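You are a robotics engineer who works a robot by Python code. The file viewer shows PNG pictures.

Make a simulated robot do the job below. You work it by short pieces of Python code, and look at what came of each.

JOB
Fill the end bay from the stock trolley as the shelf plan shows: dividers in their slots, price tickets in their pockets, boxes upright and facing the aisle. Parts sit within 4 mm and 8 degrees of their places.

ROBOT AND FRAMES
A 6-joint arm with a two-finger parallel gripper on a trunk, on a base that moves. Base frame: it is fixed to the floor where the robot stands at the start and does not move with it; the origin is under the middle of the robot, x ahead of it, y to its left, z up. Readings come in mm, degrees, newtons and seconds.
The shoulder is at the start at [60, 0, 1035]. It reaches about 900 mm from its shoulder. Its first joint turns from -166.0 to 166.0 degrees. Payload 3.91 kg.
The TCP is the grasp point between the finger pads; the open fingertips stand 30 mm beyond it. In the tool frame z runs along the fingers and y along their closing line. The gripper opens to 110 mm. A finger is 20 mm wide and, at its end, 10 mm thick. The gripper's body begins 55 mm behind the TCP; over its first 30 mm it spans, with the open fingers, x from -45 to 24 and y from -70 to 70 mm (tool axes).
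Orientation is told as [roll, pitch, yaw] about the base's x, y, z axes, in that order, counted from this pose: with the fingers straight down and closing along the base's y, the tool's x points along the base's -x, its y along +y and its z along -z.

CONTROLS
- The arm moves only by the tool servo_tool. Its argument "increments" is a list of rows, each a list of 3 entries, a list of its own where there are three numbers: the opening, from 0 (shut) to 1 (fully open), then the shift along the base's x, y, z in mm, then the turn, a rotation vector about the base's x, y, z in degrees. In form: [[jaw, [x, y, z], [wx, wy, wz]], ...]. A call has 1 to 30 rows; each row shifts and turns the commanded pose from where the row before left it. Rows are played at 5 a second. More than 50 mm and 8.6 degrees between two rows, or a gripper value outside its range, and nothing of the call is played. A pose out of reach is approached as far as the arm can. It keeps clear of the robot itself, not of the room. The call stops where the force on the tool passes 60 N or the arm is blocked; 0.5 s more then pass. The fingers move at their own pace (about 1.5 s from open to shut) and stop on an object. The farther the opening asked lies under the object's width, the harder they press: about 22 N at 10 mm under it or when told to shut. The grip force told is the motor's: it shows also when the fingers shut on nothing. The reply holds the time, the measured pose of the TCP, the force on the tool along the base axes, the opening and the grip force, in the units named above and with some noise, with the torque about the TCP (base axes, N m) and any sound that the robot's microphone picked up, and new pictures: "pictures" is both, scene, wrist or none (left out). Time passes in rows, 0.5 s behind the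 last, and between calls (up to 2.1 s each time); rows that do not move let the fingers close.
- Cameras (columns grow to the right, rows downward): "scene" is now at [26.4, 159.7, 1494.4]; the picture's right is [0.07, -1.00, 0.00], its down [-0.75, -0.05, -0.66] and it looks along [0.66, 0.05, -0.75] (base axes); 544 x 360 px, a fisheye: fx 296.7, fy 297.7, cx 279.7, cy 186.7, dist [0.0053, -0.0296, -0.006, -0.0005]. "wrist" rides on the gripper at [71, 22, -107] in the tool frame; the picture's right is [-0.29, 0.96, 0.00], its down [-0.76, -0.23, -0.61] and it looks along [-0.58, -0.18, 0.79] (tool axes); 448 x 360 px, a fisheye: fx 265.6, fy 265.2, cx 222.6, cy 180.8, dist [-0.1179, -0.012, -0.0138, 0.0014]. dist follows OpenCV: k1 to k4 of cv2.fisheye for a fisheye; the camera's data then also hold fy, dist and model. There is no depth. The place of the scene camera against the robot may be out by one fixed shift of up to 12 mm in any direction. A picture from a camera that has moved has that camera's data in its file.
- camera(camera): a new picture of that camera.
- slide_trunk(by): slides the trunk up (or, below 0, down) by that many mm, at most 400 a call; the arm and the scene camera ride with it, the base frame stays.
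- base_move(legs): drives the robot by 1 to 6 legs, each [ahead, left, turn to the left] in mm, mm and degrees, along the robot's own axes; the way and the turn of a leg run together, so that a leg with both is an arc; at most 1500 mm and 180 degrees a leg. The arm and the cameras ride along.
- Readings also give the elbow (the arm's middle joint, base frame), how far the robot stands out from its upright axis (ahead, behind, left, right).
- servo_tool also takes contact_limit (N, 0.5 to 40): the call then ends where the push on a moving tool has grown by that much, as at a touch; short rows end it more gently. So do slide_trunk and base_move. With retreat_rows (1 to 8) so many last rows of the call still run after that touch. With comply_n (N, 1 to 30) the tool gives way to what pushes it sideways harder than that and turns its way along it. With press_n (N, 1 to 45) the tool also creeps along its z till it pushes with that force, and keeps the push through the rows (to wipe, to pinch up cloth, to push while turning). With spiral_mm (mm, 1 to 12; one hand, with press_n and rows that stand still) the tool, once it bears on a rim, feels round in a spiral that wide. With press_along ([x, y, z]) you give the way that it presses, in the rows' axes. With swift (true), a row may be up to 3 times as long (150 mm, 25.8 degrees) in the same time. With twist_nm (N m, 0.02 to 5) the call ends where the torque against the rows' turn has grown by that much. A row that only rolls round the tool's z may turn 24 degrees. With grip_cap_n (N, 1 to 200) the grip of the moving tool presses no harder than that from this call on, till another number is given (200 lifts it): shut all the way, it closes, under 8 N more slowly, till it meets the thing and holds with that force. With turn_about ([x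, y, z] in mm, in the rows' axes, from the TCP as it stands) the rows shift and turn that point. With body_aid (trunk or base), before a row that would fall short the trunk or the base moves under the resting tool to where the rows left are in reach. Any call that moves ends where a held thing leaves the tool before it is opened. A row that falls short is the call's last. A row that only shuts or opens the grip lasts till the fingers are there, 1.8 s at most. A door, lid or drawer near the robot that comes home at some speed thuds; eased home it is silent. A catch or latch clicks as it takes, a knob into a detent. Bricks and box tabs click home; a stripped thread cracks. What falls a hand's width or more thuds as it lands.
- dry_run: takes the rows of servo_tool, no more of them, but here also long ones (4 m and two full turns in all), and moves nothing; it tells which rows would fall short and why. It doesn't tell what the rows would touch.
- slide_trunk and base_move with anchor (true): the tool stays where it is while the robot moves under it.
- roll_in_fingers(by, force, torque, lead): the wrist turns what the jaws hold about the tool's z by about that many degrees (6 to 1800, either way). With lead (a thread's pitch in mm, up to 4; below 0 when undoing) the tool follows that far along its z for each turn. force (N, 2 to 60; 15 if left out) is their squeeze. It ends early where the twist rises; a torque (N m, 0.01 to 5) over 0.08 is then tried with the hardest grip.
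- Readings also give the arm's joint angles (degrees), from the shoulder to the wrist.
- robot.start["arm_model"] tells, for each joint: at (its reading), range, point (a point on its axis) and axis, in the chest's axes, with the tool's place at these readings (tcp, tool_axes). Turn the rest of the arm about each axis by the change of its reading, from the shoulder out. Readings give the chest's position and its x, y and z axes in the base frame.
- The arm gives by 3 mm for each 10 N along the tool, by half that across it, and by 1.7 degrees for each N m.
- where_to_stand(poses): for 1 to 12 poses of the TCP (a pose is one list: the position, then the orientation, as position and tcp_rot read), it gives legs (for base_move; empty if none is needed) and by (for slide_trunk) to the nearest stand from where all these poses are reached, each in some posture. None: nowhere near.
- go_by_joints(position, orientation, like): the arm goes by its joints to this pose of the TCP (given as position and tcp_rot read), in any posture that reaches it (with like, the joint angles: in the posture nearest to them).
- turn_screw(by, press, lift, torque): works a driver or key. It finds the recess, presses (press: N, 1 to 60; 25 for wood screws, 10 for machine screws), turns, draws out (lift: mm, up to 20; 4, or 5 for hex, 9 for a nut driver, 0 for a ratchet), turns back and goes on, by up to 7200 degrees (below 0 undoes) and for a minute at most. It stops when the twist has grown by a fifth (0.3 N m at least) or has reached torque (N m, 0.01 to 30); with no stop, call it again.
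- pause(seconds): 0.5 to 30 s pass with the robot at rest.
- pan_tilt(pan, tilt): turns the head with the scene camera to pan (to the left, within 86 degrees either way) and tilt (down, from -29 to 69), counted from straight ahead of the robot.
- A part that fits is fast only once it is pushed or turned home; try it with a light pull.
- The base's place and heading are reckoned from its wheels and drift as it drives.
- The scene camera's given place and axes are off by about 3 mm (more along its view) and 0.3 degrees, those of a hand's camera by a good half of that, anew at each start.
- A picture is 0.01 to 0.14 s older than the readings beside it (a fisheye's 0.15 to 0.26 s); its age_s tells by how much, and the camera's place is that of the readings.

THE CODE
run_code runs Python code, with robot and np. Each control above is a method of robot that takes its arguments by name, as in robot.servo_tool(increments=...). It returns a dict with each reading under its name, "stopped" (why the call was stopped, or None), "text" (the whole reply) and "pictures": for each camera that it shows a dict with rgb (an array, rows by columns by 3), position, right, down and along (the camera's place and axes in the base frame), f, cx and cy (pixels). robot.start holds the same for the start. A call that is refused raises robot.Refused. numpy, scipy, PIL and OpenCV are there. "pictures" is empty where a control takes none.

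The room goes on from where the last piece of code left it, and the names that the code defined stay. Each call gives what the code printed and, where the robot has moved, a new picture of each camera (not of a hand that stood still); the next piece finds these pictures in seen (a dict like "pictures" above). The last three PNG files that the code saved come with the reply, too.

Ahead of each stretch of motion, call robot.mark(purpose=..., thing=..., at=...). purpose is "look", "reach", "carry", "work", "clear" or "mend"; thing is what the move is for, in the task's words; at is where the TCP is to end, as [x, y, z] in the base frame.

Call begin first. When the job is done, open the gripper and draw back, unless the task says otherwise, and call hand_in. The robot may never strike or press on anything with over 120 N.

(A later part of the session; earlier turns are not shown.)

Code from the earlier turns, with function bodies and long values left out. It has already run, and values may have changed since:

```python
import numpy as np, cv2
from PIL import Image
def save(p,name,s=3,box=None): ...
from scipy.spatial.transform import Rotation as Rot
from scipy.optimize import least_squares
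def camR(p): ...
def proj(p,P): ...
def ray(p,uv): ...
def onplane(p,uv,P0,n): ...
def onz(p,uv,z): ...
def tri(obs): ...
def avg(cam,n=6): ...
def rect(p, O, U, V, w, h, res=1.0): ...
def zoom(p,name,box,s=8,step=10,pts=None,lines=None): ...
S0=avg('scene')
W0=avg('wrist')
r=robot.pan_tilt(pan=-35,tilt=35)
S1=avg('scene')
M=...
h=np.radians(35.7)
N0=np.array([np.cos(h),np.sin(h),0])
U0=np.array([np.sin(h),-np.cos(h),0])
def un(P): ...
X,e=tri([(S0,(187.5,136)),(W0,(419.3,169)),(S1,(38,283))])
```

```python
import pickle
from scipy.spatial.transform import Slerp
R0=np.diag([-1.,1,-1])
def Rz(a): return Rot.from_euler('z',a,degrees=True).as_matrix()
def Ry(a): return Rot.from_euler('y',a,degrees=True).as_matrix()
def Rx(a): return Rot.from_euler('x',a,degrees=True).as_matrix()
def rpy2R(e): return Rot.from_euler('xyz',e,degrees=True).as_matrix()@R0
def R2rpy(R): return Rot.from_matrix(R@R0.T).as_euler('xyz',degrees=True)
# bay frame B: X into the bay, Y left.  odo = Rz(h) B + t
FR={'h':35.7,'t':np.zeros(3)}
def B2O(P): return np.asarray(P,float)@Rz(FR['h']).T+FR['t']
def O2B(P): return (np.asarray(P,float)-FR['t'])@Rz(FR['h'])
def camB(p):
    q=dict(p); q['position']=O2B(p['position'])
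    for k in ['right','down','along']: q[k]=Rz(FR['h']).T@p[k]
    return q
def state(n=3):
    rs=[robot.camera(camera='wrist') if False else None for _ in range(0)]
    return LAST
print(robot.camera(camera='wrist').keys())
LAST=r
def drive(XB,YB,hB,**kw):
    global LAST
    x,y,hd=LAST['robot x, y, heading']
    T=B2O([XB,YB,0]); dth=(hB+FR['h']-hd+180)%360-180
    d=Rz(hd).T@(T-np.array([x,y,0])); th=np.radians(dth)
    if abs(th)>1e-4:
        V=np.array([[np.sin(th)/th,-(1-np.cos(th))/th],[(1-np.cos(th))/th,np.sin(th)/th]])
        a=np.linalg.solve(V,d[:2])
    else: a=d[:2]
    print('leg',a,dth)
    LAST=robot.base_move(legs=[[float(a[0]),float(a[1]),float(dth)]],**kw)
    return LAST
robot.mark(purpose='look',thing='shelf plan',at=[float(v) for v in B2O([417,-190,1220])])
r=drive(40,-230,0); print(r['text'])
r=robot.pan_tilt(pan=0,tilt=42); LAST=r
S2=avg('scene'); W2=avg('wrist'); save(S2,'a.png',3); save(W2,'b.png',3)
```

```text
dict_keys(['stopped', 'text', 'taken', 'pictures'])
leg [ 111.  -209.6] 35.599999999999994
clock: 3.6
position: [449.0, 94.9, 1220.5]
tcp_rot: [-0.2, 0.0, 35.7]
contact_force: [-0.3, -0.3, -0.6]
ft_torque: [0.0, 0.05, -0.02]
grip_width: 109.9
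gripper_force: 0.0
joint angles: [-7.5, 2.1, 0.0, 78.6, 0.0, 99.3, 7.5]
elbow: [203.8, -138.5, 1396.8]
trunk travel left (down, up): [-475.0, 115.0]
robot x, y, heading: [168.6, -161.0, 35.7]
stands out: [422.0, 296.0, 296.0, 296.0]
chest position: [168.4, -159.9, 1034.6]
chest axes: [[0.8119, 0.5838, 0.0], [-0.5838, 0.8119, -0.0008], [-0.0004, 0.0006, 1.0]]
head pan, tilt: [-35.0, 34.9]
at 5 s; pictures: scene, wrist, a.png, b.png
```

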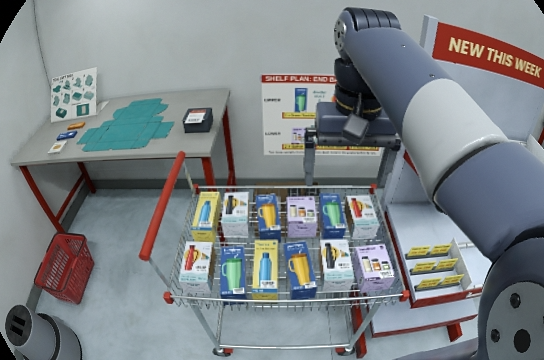

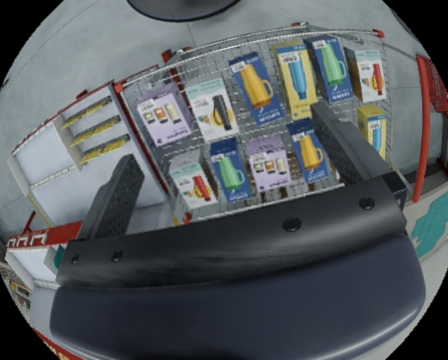

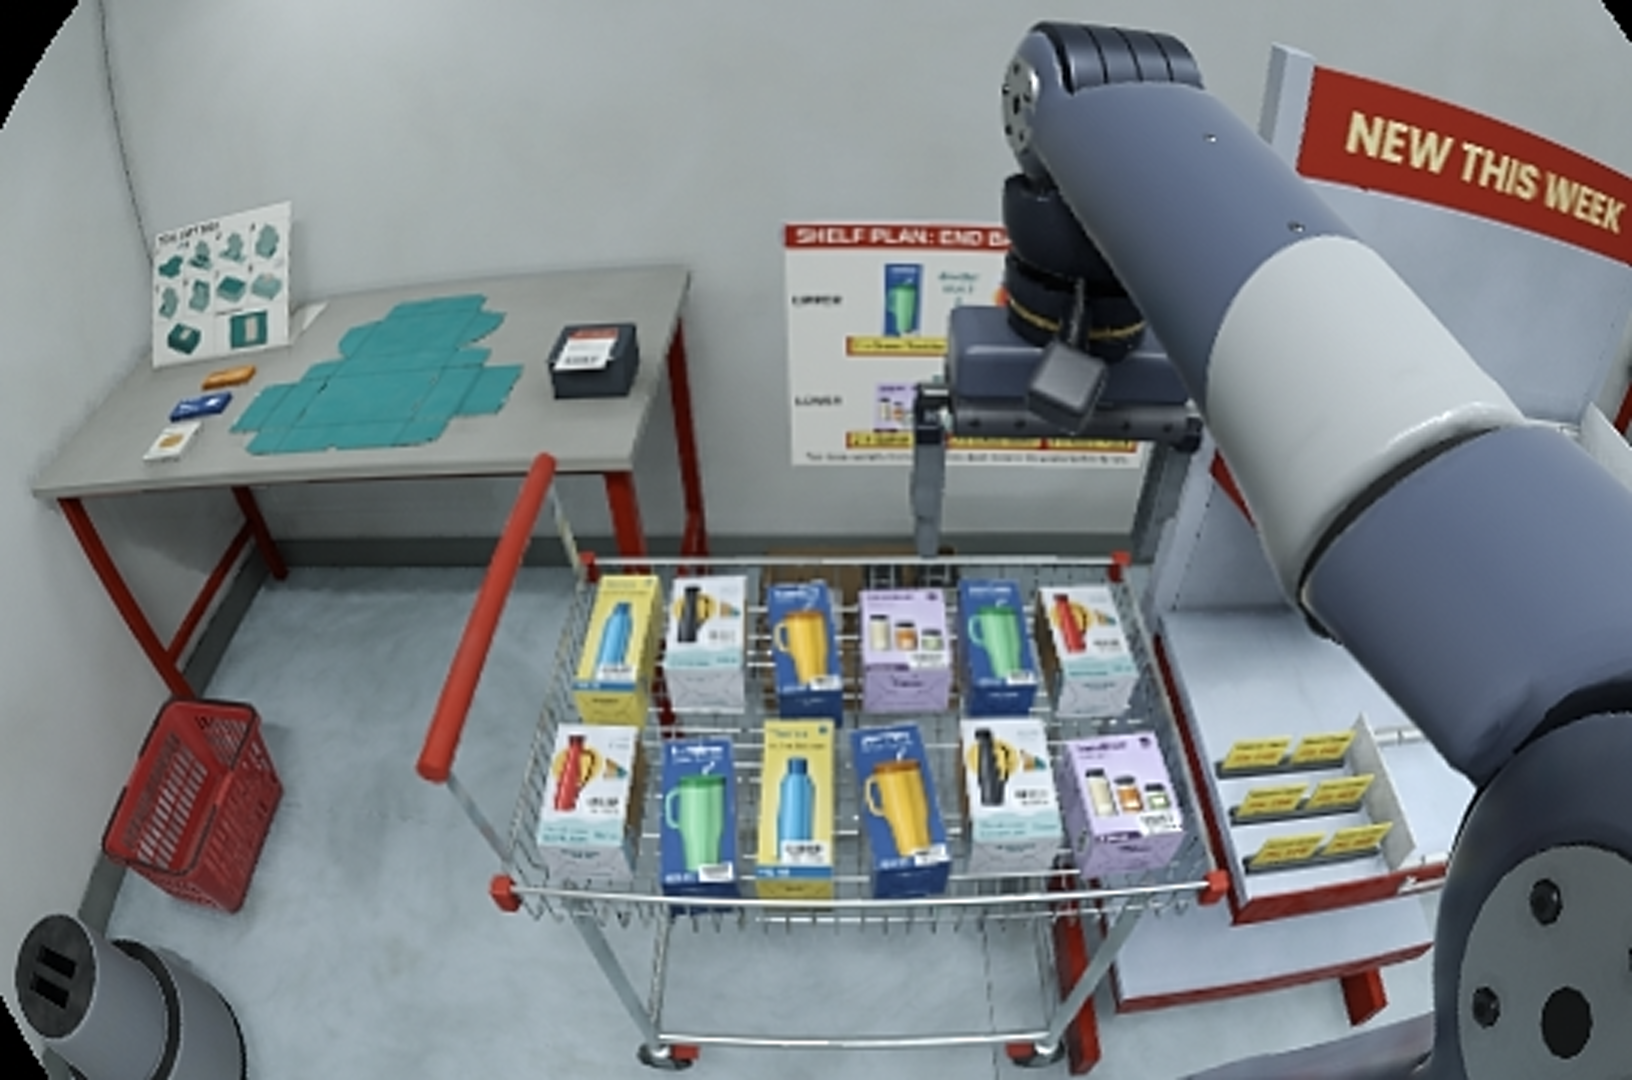

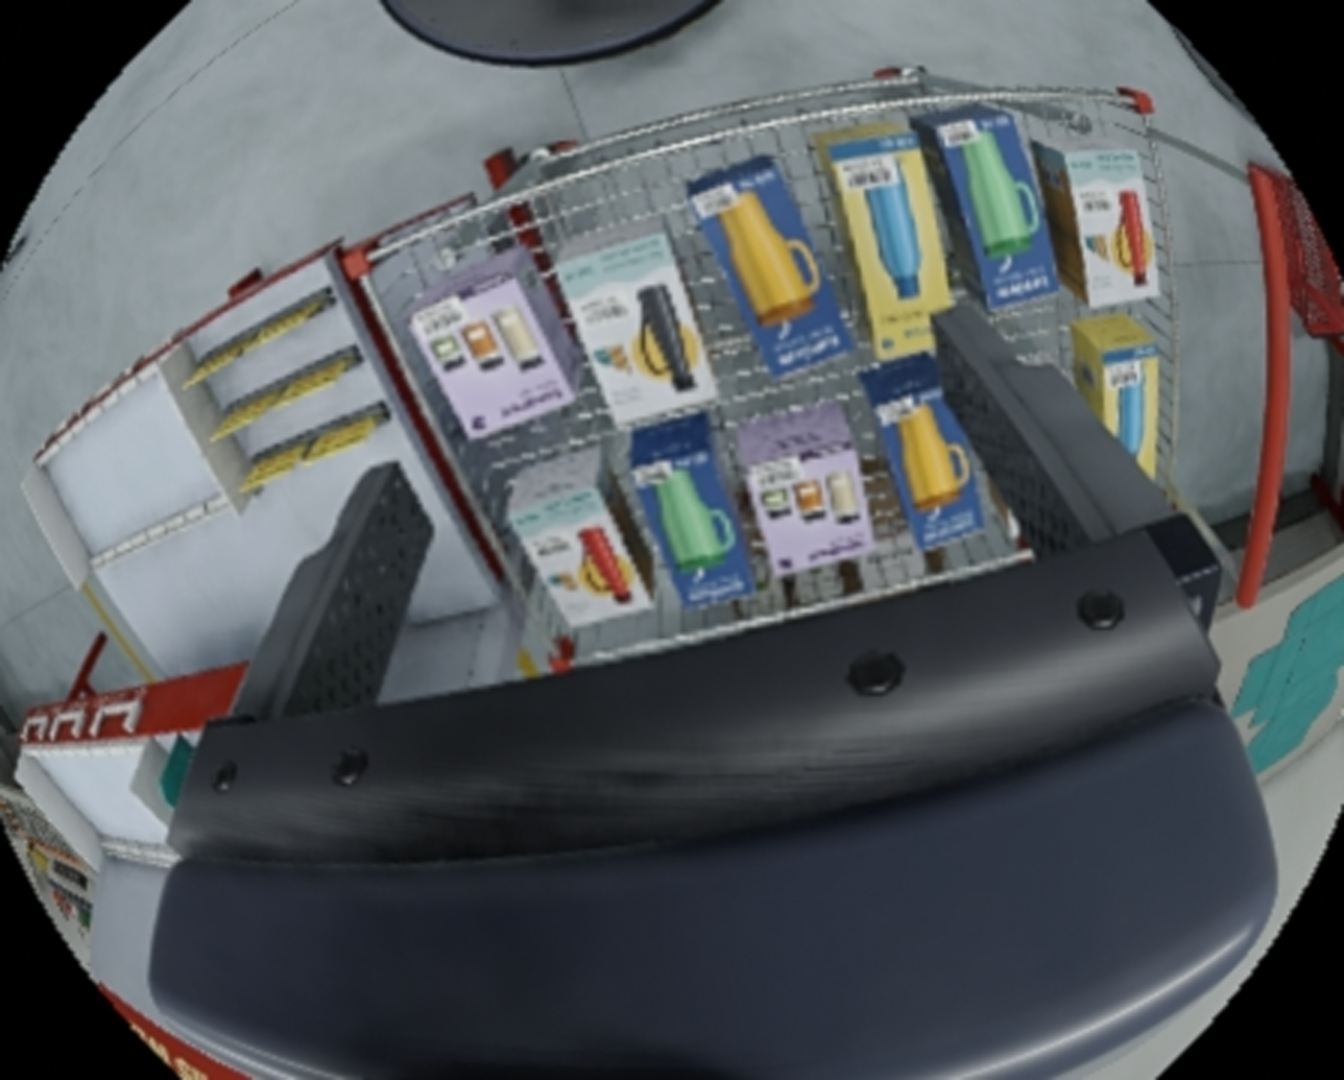

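```python
AM=robot.start['arm_model']; JI=[0,1,3,4,5,6]
# idealised chain, in chest axes
def _ideal():
    R=Rz(-7.53)
    return R
AX=np.array(AM['axis']); PT=np.array(AM['point']); AT=np.array(AM['at']); RG=np.array(AM['range'])
def fk(q,full=False):
    R=np.eye(3); t=np.zeros(3); pts=[]
    for i in JI:
        pts.append(R@PT[i]+t)
        a=AX[i]/np.linalg.norm(AX[i]); Ri=Rot.from_rotvec(a*np.radians(q[i]-AT[i])).as_matrix()
        t=t+R@(PT[i]-Ri@PT[i]); R=R@Ri
    p=R@np.array(AM['tcp'])+t; Rt=R@np.array(AM['tool_axes']).T
    return (p,Rt,pts) if full else (p,Rt)
def ik(p,R,q0):
    q=np.array(q0,float)
    def f(x):
        q[JI]=x; a,b=fk(q)
        return np.r_[a-p,300*Rot.from_matrix(b@R.T).as_rotvec()]
    s=least_squares(f,np.array(q0,float)[JI],method='lm'); q[JI]=s.x
    return q.copy(),np.linalg.norm(s.fun)
def chest(r=None):
    r=r or LAST
    return np.array(r['chest position']),np.array(r['chest axes']).T
def poseB(r=None):
    r=r or LAST
    return O2B(r['position']),Rz(FR['h']).T@rpy2R(r['tcp_rot'])
def baseB(r=None):
    r=r or LAST
    x,y,hd=r['robot x, y, heading']; P=O2B([x,y,0]); return np.array([P[0],P[1],hd-FR['h'],r['chest position'][2]])
def TR(pitch=0,yaw=0,roll=0):
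    # pitch: fingers swung forward from straight down; roll about the tool z
    return Rz(yaw)@Ry(-pitch)@R0@Rz(roll)
def plan(wps,start=None,jaw0=None,v=46,w=8.0,sm=1.6,jaws=None):
    # wps: list of (pos,R[,jaw[,speed]]) in B ; returns list of (pos,R,jaw) per row
    p0,Rs=start or poseB(); j0=JAW if jaw0 is None else jaw0
    P=[np.array(p0,float)];Q=[Rs];J=[j0];T=[0]
    for wp in wps:
        p=np.array(wp[0],float); R=Q[-1] if wp[1] is None else wp[1]
        j=wp[2] if len(wp)>2 and wp[2] is not None else J[-1]; vv=wp[3] if len(wp)>3 else v
        a=np.degrees(Rot.from_matrix(R@Q[-1].T).magnitude())
        T.append(T[-1]+max(np.linalg.norm(p-P[-1])/vv,a/w,abs(j-J[-1])/0.16,1e-3)); P.append(p);Q.append(R);J.append(j)
    T=np.array(T);P=np.array(P); sl=Slerp(T,Rot.from_matrix(np.array(Q)))
    n=max(1,int(np.ceil(T[-1]+sm-1e-6))); out=[]
    for k in range(1,n+1):
        t=k*(T[-1]+sm)/n; ts=np.clip(t-np.linspace(0,sm,17),0,T[-1])
        out.append((np.array([np.interp(ts,T,P[:,i]).mean() for i in range(3)]),sl(ts).mean().as_matrix(),float(np.interp(ts,T,J).mean())))
    return out
def torows(path,start=None):
    p,R=start or poseB(); H=Rz(FR['h']); rows=[]
    for a,b,j in path:
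        rows.append([float(np.clip(j,0,1)),[float(x) for x in H@(a-p)],[float(x) for x in H@Rot.from_matrix(b@R.T).as_rotvec(degrees=True)]]); p,R=a,b
    return rows
def sim(path,base=None,q0=None,show=True):
    b=baseB() if base is None else base; q=np.array(LAST['joint angles'] if q0 is None else q0,float); out=[]
    H=Rz(b[2]); c=np.array([b[0],b[1],b[3]])
    for a,R,j in path:
        q,e=ik(H.T@(a-c),H.T@R,q); bad=[i for i in JI if not RG[i][0]<=q[i]<=RG[i][1]]
        out.append((q,e,bad))
        if show: print(np.round(a),q[JI],'ERR %.0f'%e if e>1 else '',bad or '')
    return out
JAW=1.0
def brief(r):
    p,R=poseB(r); H=Rz(FR['h'])
    print('stop:',r['stopped'],'| p',p,'rpy',R2rpy(R),'| F',H.T@np.array(r['contact_force']),'w',r['grip_width'],'gf',r['gripper_force'],'| q',np.array(r['joint angles'])[JI],'base',baseB(r), {k:r[k] for k in r if 'sound' in k or 'hear' in k})
def run(path,hold=0,**kw):
    global LAST,JAW
    rows=torows(path)+[[float(path[-1][2]),[0,0,0],[0,0,0]]]*hold
    for i in range(0,len(rows),30):
        LAST=robot.servo_tool(increments=rows[i:i+30],**kw); JAW=rows[min(i+29,len(rows)-1)][0]
        if LAST['stopped']: break
    brief(LAST); return LAST
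def go(wps,hold=0,v=46,w=8.0,sm=1.6,**kw): return run(plan(wps,v=v,w=w,sm=sm),hold=hold,**kw)
def mark(purpose,thing,at): robot.mark(purpose=purpose,thing=thing,at=[float(x) for x in B2O(at)])
def wcam(p,R):
    q=dict(W0); Rw=rpy2R(robot.start['tcp_rot']); W=robot.start['pictures']['wrist']
    q['position']=p+R@(Rw.T@(W['position']-np.array(robot.start['position'])))
    for k in ['right','down','along']: q[k]=R@Rw.T@W[k]
    return q
S0b,W0b,S1b,S2b,W2b=[camB(p) for p in (S0,W0,S1,S2,W2)]
print(poseB(),baseB())
tgt=(np.array([600,-250,1075.]),TR(66))
c=wcam(*tgt); print(c['position'],proj(c,[[911,-18,1197],[911,-432,1197],[911,-432,900],[911,-18,900]]))
pa=plan([tgt]); sim(pa); print(robot.dry_run(increments=torows(pa))['text'])
```

```text
(array([ 420.1, -185.5, 1220.4]), array([[-1., -0.,  0.],
       [-0.,  1., -0.],
       [ 0., -0., -1.]])) [  42.8 -229.2    0.  1034.6]
[ 473.3 -228.3 1052.7] [[377.5 169.7]
 [166.9 220.1]
 [124.7  71.9]
 [335.7  20.8]]
[ 427. -188. 1215.] [-7.7  1.8 79.7 -0.6 96.1  7.6]  
[ 446. -195. 1200.] [-6.6  0.7 83.7 -1.3 86.3  6.6]  
[ 467. -202. 1182.] [-5.3 -0.3 88.6 -1.8 74.5  5.5]  
[ 489. -210. 1165.] [-3.9 -0.7 93.7 -2.  61.9  4.4]  
[ 510. -218. 1148.] [-2.4 -0.3 98.7 -1.9 48.6  3.3]  
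[ 532. -225. 1130.] [ -0.9   1.1 103.5  -1.2  34.5   1.6]  
[ 553. -233. 1113.] [  0.6   3.9 107.7   1.1  19.6  -1.5]  
[ 574. -241. 1096.] [  2.1   8.3 111.1  23.    4.3 -24.1]  
[ 593. -248. 1081.] [  3.3  13.4 113.1 -16.6 -10.3  14.8]  
[ 600. -250. 1075.] [  3.7  15.6 113.5 -12.9 -15.4  10.9]  
would fall short: row 9, 10 (row 9: the arm can't take that pose from this posture; short by 23.0 mm and 6.0 degrees; another posture of the arm reaches the last pose; with body_aid the robot looks for a place from which the rows are in reach)
at 5 s; pictures: scene, wrist
```

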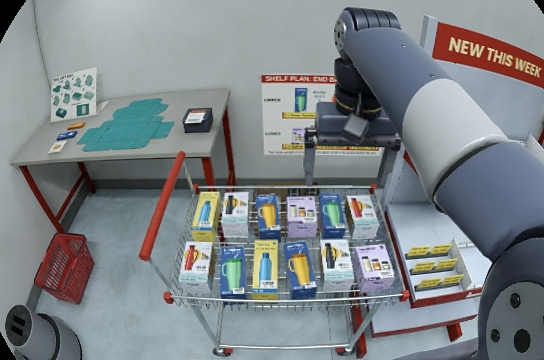

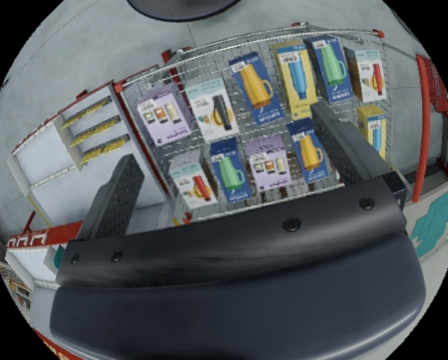

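```python
for tgt in [(np.array([620,-255,1130.]),TR(55)),(np.array([640,-255,1115.]),TR(56))]:
    c=wcam(*tgt); print(c['position'],proj(c,[[911,-18,1197],[911,-432,1197],[911,-432,900],[911,-18,900]]))
    pa=plan([tgt]); sim(pa[-3:]); print(robot.dry_run(increments=torows(pa))['text'])
```

```text
[ 491.4 -233.3 1132.3] [[387.8 173.2]
 [162.7 227.4]
 [131.4  74. ]
 [336.3  25.3]]
[ 588. -244. 1144.] [ 2.4  7.9 96.7  3.4 29.1 -4.7]  
[ 612. -252. 1134.] [  3.7  10.9  98.4   9.3  18.2 -11.1]  
[ 620. -255. 1130.] [  4.1  12.2  98.9  13.7  14.3 -15.7]  
every row is in reach
[ 511.4 -233.3 1115.1] [[392.9 179.5]
 [160.3 235.5]
 [126.2  75.1]
 [340.9  24.2]]
[ 605. -244. 1132.] [ 2.3 11.  96.   3.7 26.  -4.9]  
[ 631. -252. 1119.] [  3.5  14.7  97.3  11.   14.7 -12.8]  
[ 640. -255. 1115.] [  3.9  16.2  97.6  17.6  10.8 -19.5]  
every row is in reach
at 5 s; pictures: scene, wrist
```

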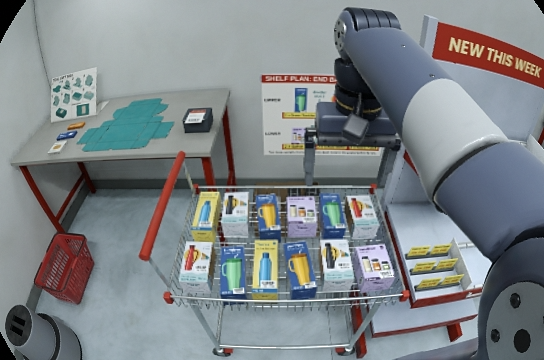

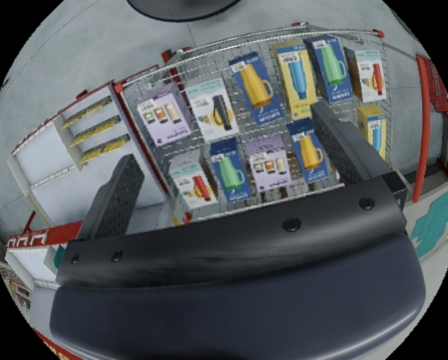

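```python
tgt=(np.array([610,-225,1135.]),TR(55))
mark('look','shelf plan',tgt[0])
r=go([tgt])
W3=avg('wrist'); S3=avg('scene'); W3b=camB(W3); S3b=camB(S3)
Image.fromarray(rect(W3b,[911,10,1220],[0,-1,0],[0,0,-1],470,350,0.33)).save('a.png')
save(S3,'b.png',3)
```

```text
stop: None | p [ 607.7 -226.5 1133.7] rpy [  0.3 -54.7  -0.1] | F [-0.5  0.6 -0.3] w 109.9 gf 0.1 | q [ -0.2  10.2 100.3   0.3  14.8  -0.1] base [  42.8 -229.2    0.  1034.6] {}
at 7 s; pictures: scene, wrist, a.png, b.png
```

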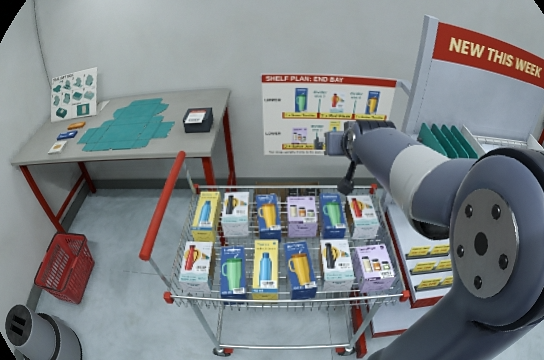

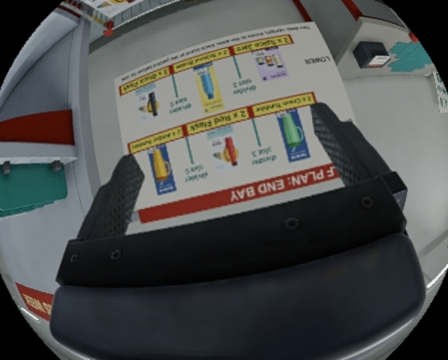

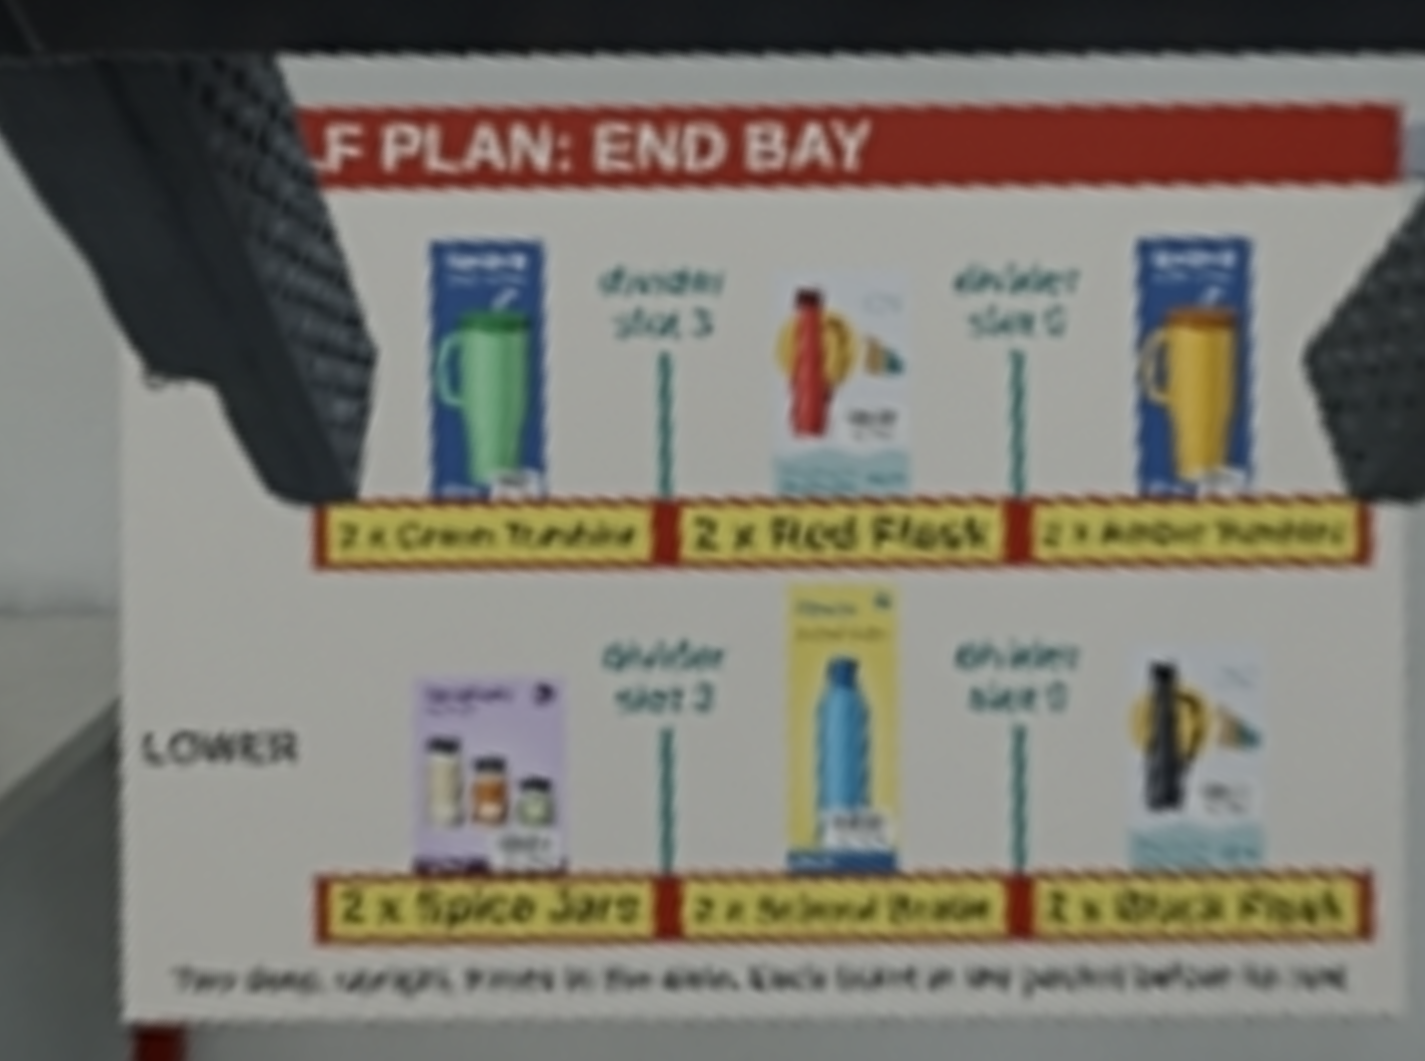

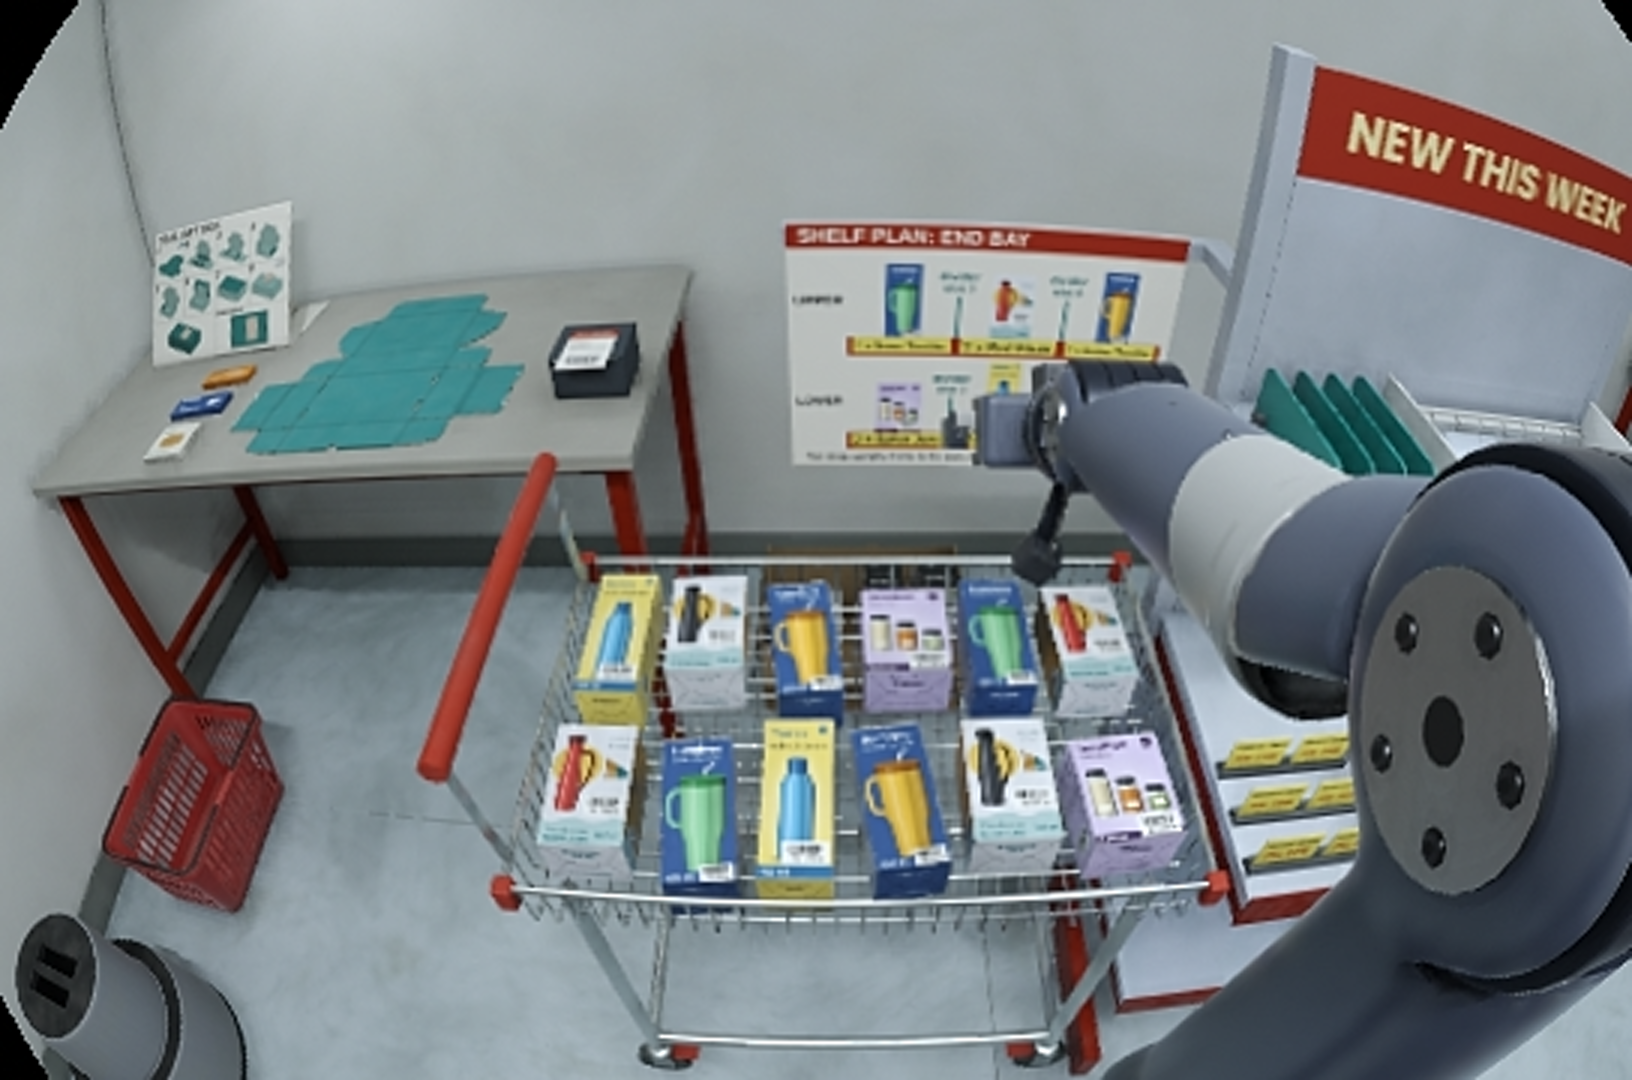

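```python
zoom(W2b,'a.png',(0,70,170,310),6)
zoom(S3b,'b.png',(380,90,544,200),8)
zoom(S2b,'c.png',(370,180,500,345),8)
```

```text
at 7 s; pictures: a.png, b.png, c.png
```

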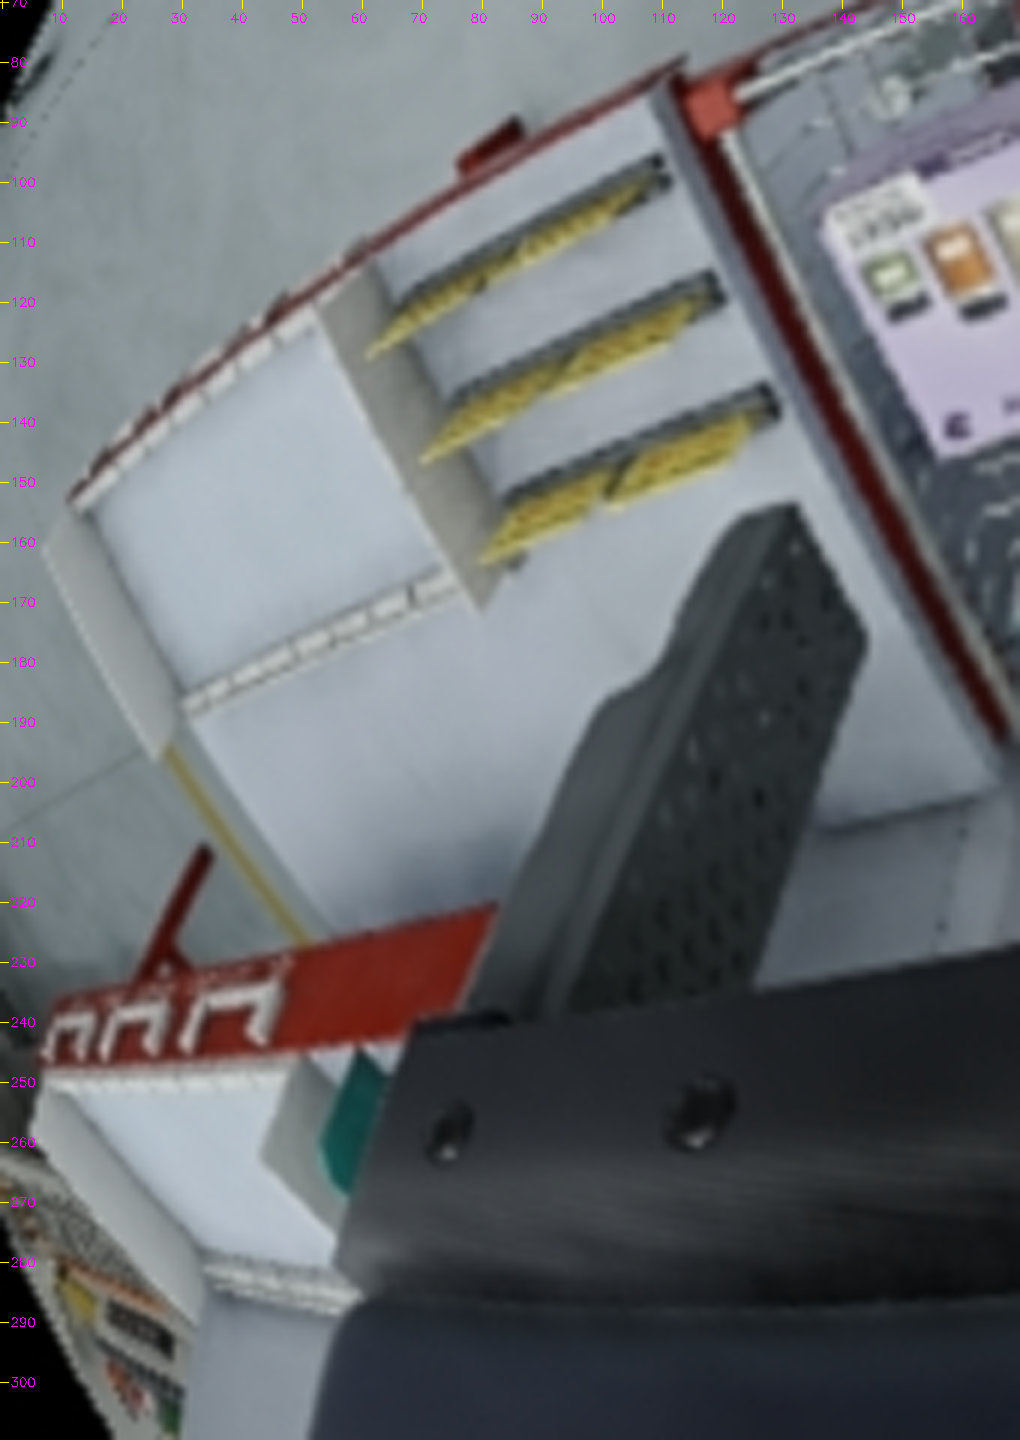

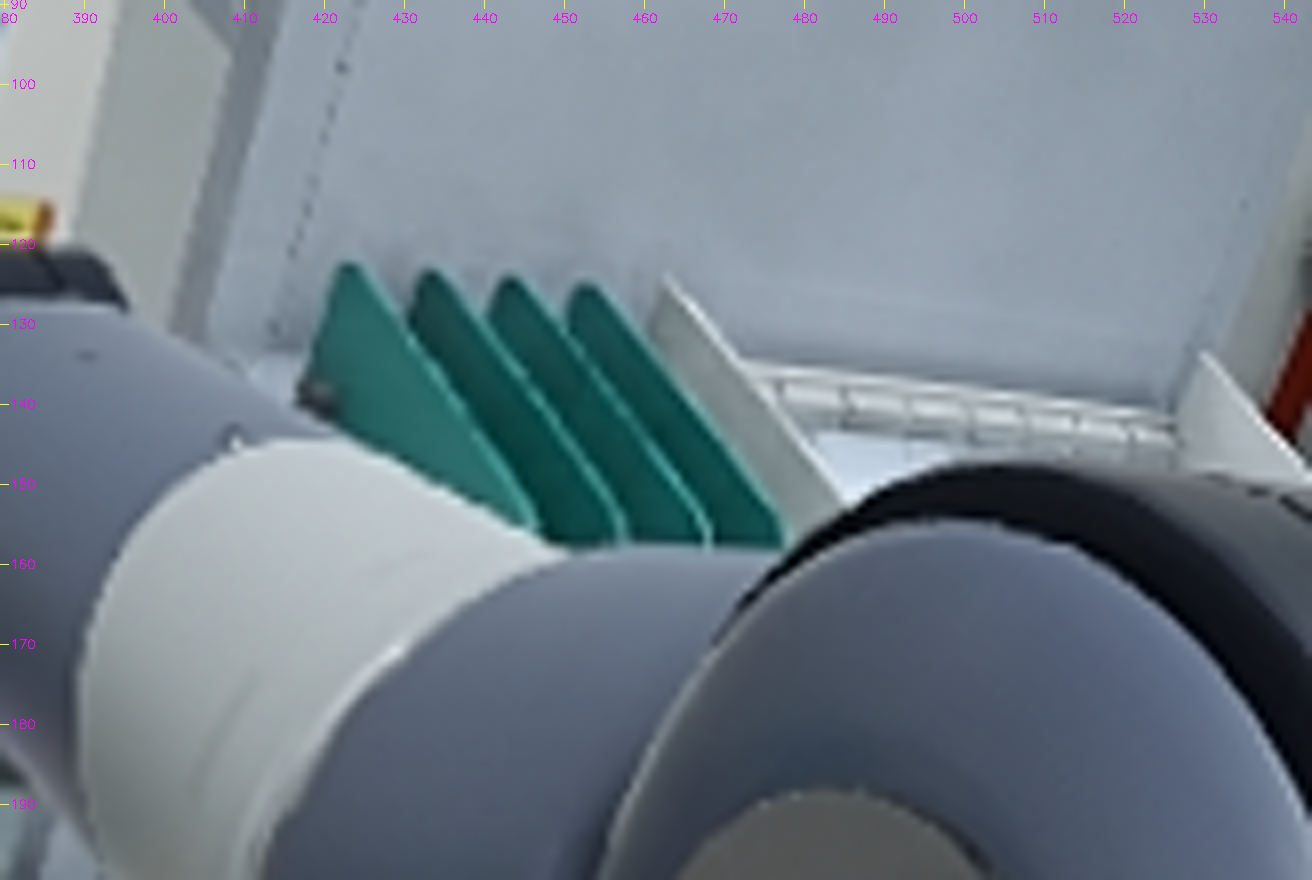

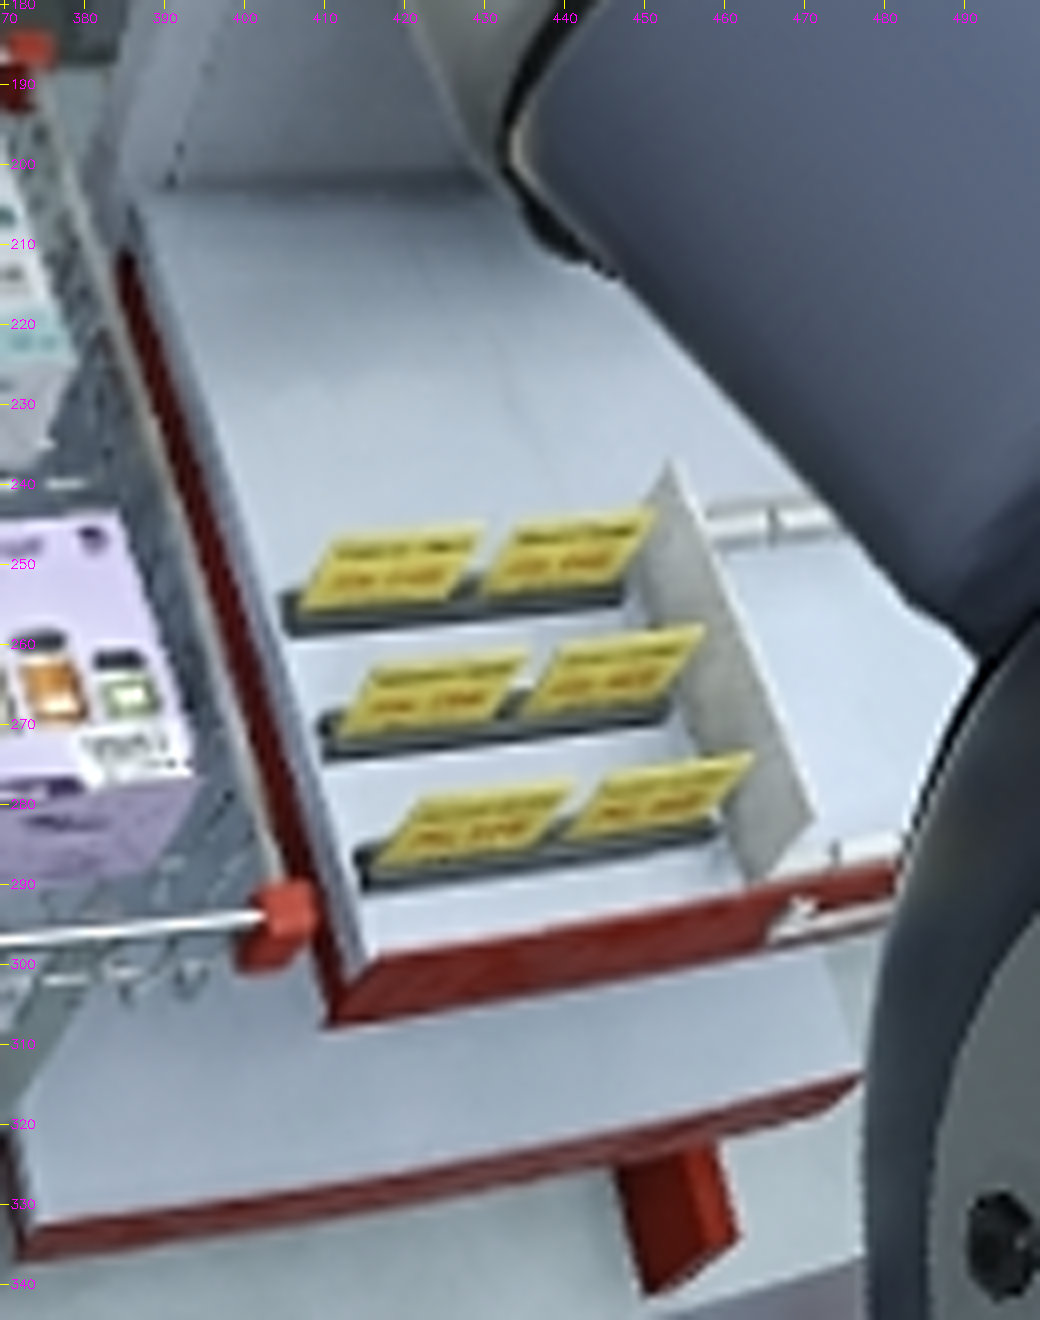

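```python
Pts={'shelfFL':[(S0b,(382.5,207)),(W0b,(177,151)),(S2b,(416,299.5)),(W2b,(108,85.5))],
'lwallR':[(S0b,(386,144.5)),(S2b,(453,237)),(W2b,(80,171.5))],
'lwallF':[(S0b,(420,174)),(S2b,(471,301.5)),(W2b,(52,121.5)),(W0b,(143,207))],
'capFR':[(S0b,(373,205)),(W0b,(189.5,149.5)),(S2b,(405.5,292)),(W2b,(118,88))],
'capFL':[(S0b,(172,313)),(S2b,(167,295)),(W2b,(379.5,33))],
'capBR':[(S0b,(293,127)),(S2b,(373.5,185.5)),(W2b,(188,215))],
'upR':[(S1b,(243,100)),(S3b,(529.5,133.5))],
}
for k,o in Pts.items(): print(k,*tri(o))
print(onz(W2b,(7,161.5),815),onz(W2b,(26,196.5),815),onz(W2b,(52,121.5),815),onz(W2b,(80,171.5),815))
for uv in [(463,124),(529.5,133.5),(423,122),(433,123),(443,124),(452.5,124.7)]: print(onplane(S3b,uv,[860,0,0],[1,0,0]))
for uv in [(50,245),(7,248),(82,220),(9,236),(43,262)]: print(onplane(W2b,uv,[650,0,0],[1,0,0]))
zoom(W3b,'a.png',(0,60,110,260),6)
```

```text
shelfFL [ 403.9 -454.4  782. ] [array([2.4, 0.3]), array([2.2, 2.4]), array([-1.1,  0.9]), array([ 1.1, -0.8])]
lwallR [ 569.4 -614.4  847.2] [array([1.5, 0.5]), array([-0.9,  0.5]), array([0.7, 1.9])]
lwallF [ 404.5 -660.2  791.7] [array([3.7, 6.2]), array([  1.6, -12.2]), array([ 1.2, -2.7]), array([-0.7, -2.1])]
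capFR [ 420.1 -419.8  802.3] [array([ 2.6, -0.5]), array([2.2, 1.8]), array([-0.3,  1.4]), array([ 2.5, -0.7])]
capFL [430.  235.8 772.1] [array([2.2, 1.7]), array([1.5, 1.6]), array([3.8, 3.5])]
capBR [ 827.5 -401.7  823.5] [array([4.1, 2.2]), array([-1.8,  2.1]), array([3., 7.])]
upR [ 276.1 -334.7 1383.8] [array([-1. , -8.3]), array([-4.5, 10.8])]
[ 412.2 -998.6  815. ] [ 581.5 -995.8  815. ] [ 406.7 -647.3  815. ] [ 578.1 -643.   815. ]
[ 860.  -704.6 1086.5]
[  860.  -1087.9  1087. ]
[ 860.  -540.6 1079.4]
[ 860.  -579.8 1078.8]
[ 860.  -620.5 1078.5]
[ 860.  -660.5 1079.4]
[ 650.  -733.2 1012.7]
[  650.  -1159.   1015.6]
[ 650.  -624.7  935.9]
[  650.  -1197.8   940.8]
[ 650.  -736.5 1074.2]
at 7 s; pictures: a.png
```

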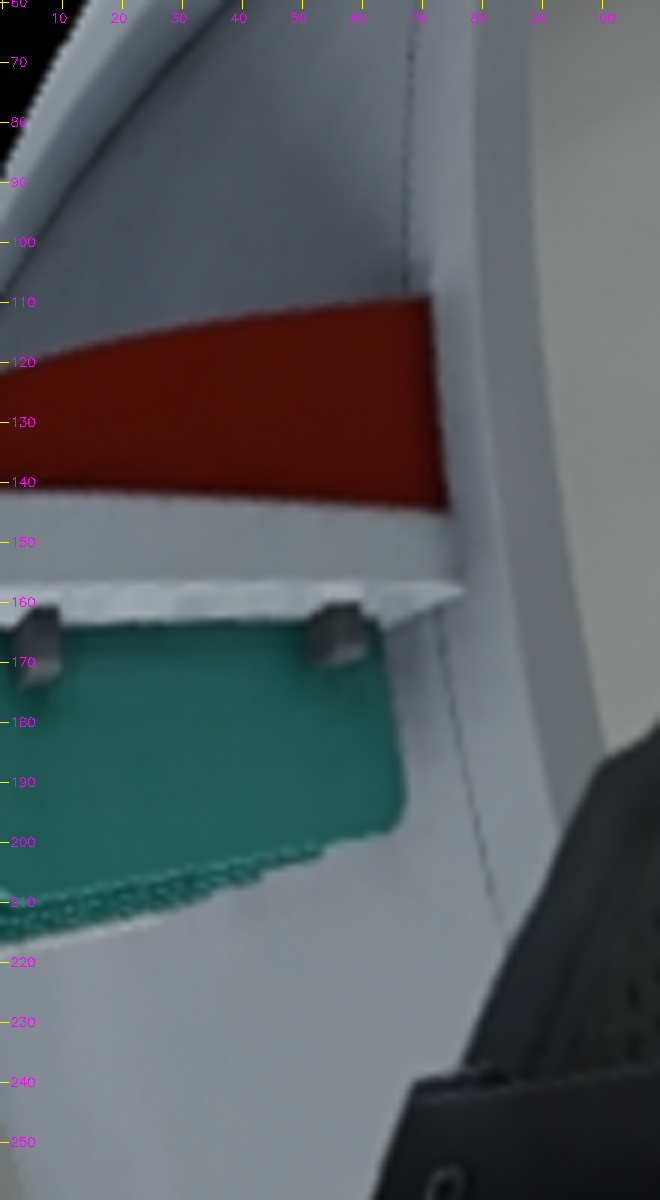

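```python
tgt=(np.array([470,-229,1235.]),TR(8))
mark('reach','divider',[477,-730,1235])
r=go([tgt])
W4=camB(avg('wrist'))
r=drive(50,-730,0); brief(r)
W5=camB(avg('wrist')); S5=camB(avg('scene')); save(S5,'a.png',3); save(W5,'b.png',3)
```

```text
stop: None | p [ 470.1 -228.1 1235.2] rpy [ 0.  -8.3  0.1] | F [-0.6 -0.9  1.5] w 109.9 gf 0.1 | q [ 0.2  5.3 73.2  0.2 93.2 -0.2] base [  42.8 -229.2    0.  1034.6] {}
leg [   7.2 -500.8] 0.0
stop: None | p [ 478.6 -723.9 1234.8] rpy [ 0.2 -8.2  0.5] | F [-0.2 -0.8  0.1] w 109.9 gf 0.0 | q [ 0.2  5.3 73.2  0.2 93.2 -0.2] base [  50.4 -729.3    0.5 1034.6] {}
at 12 s; pictures: scene, wrist, a.png, b.png
```

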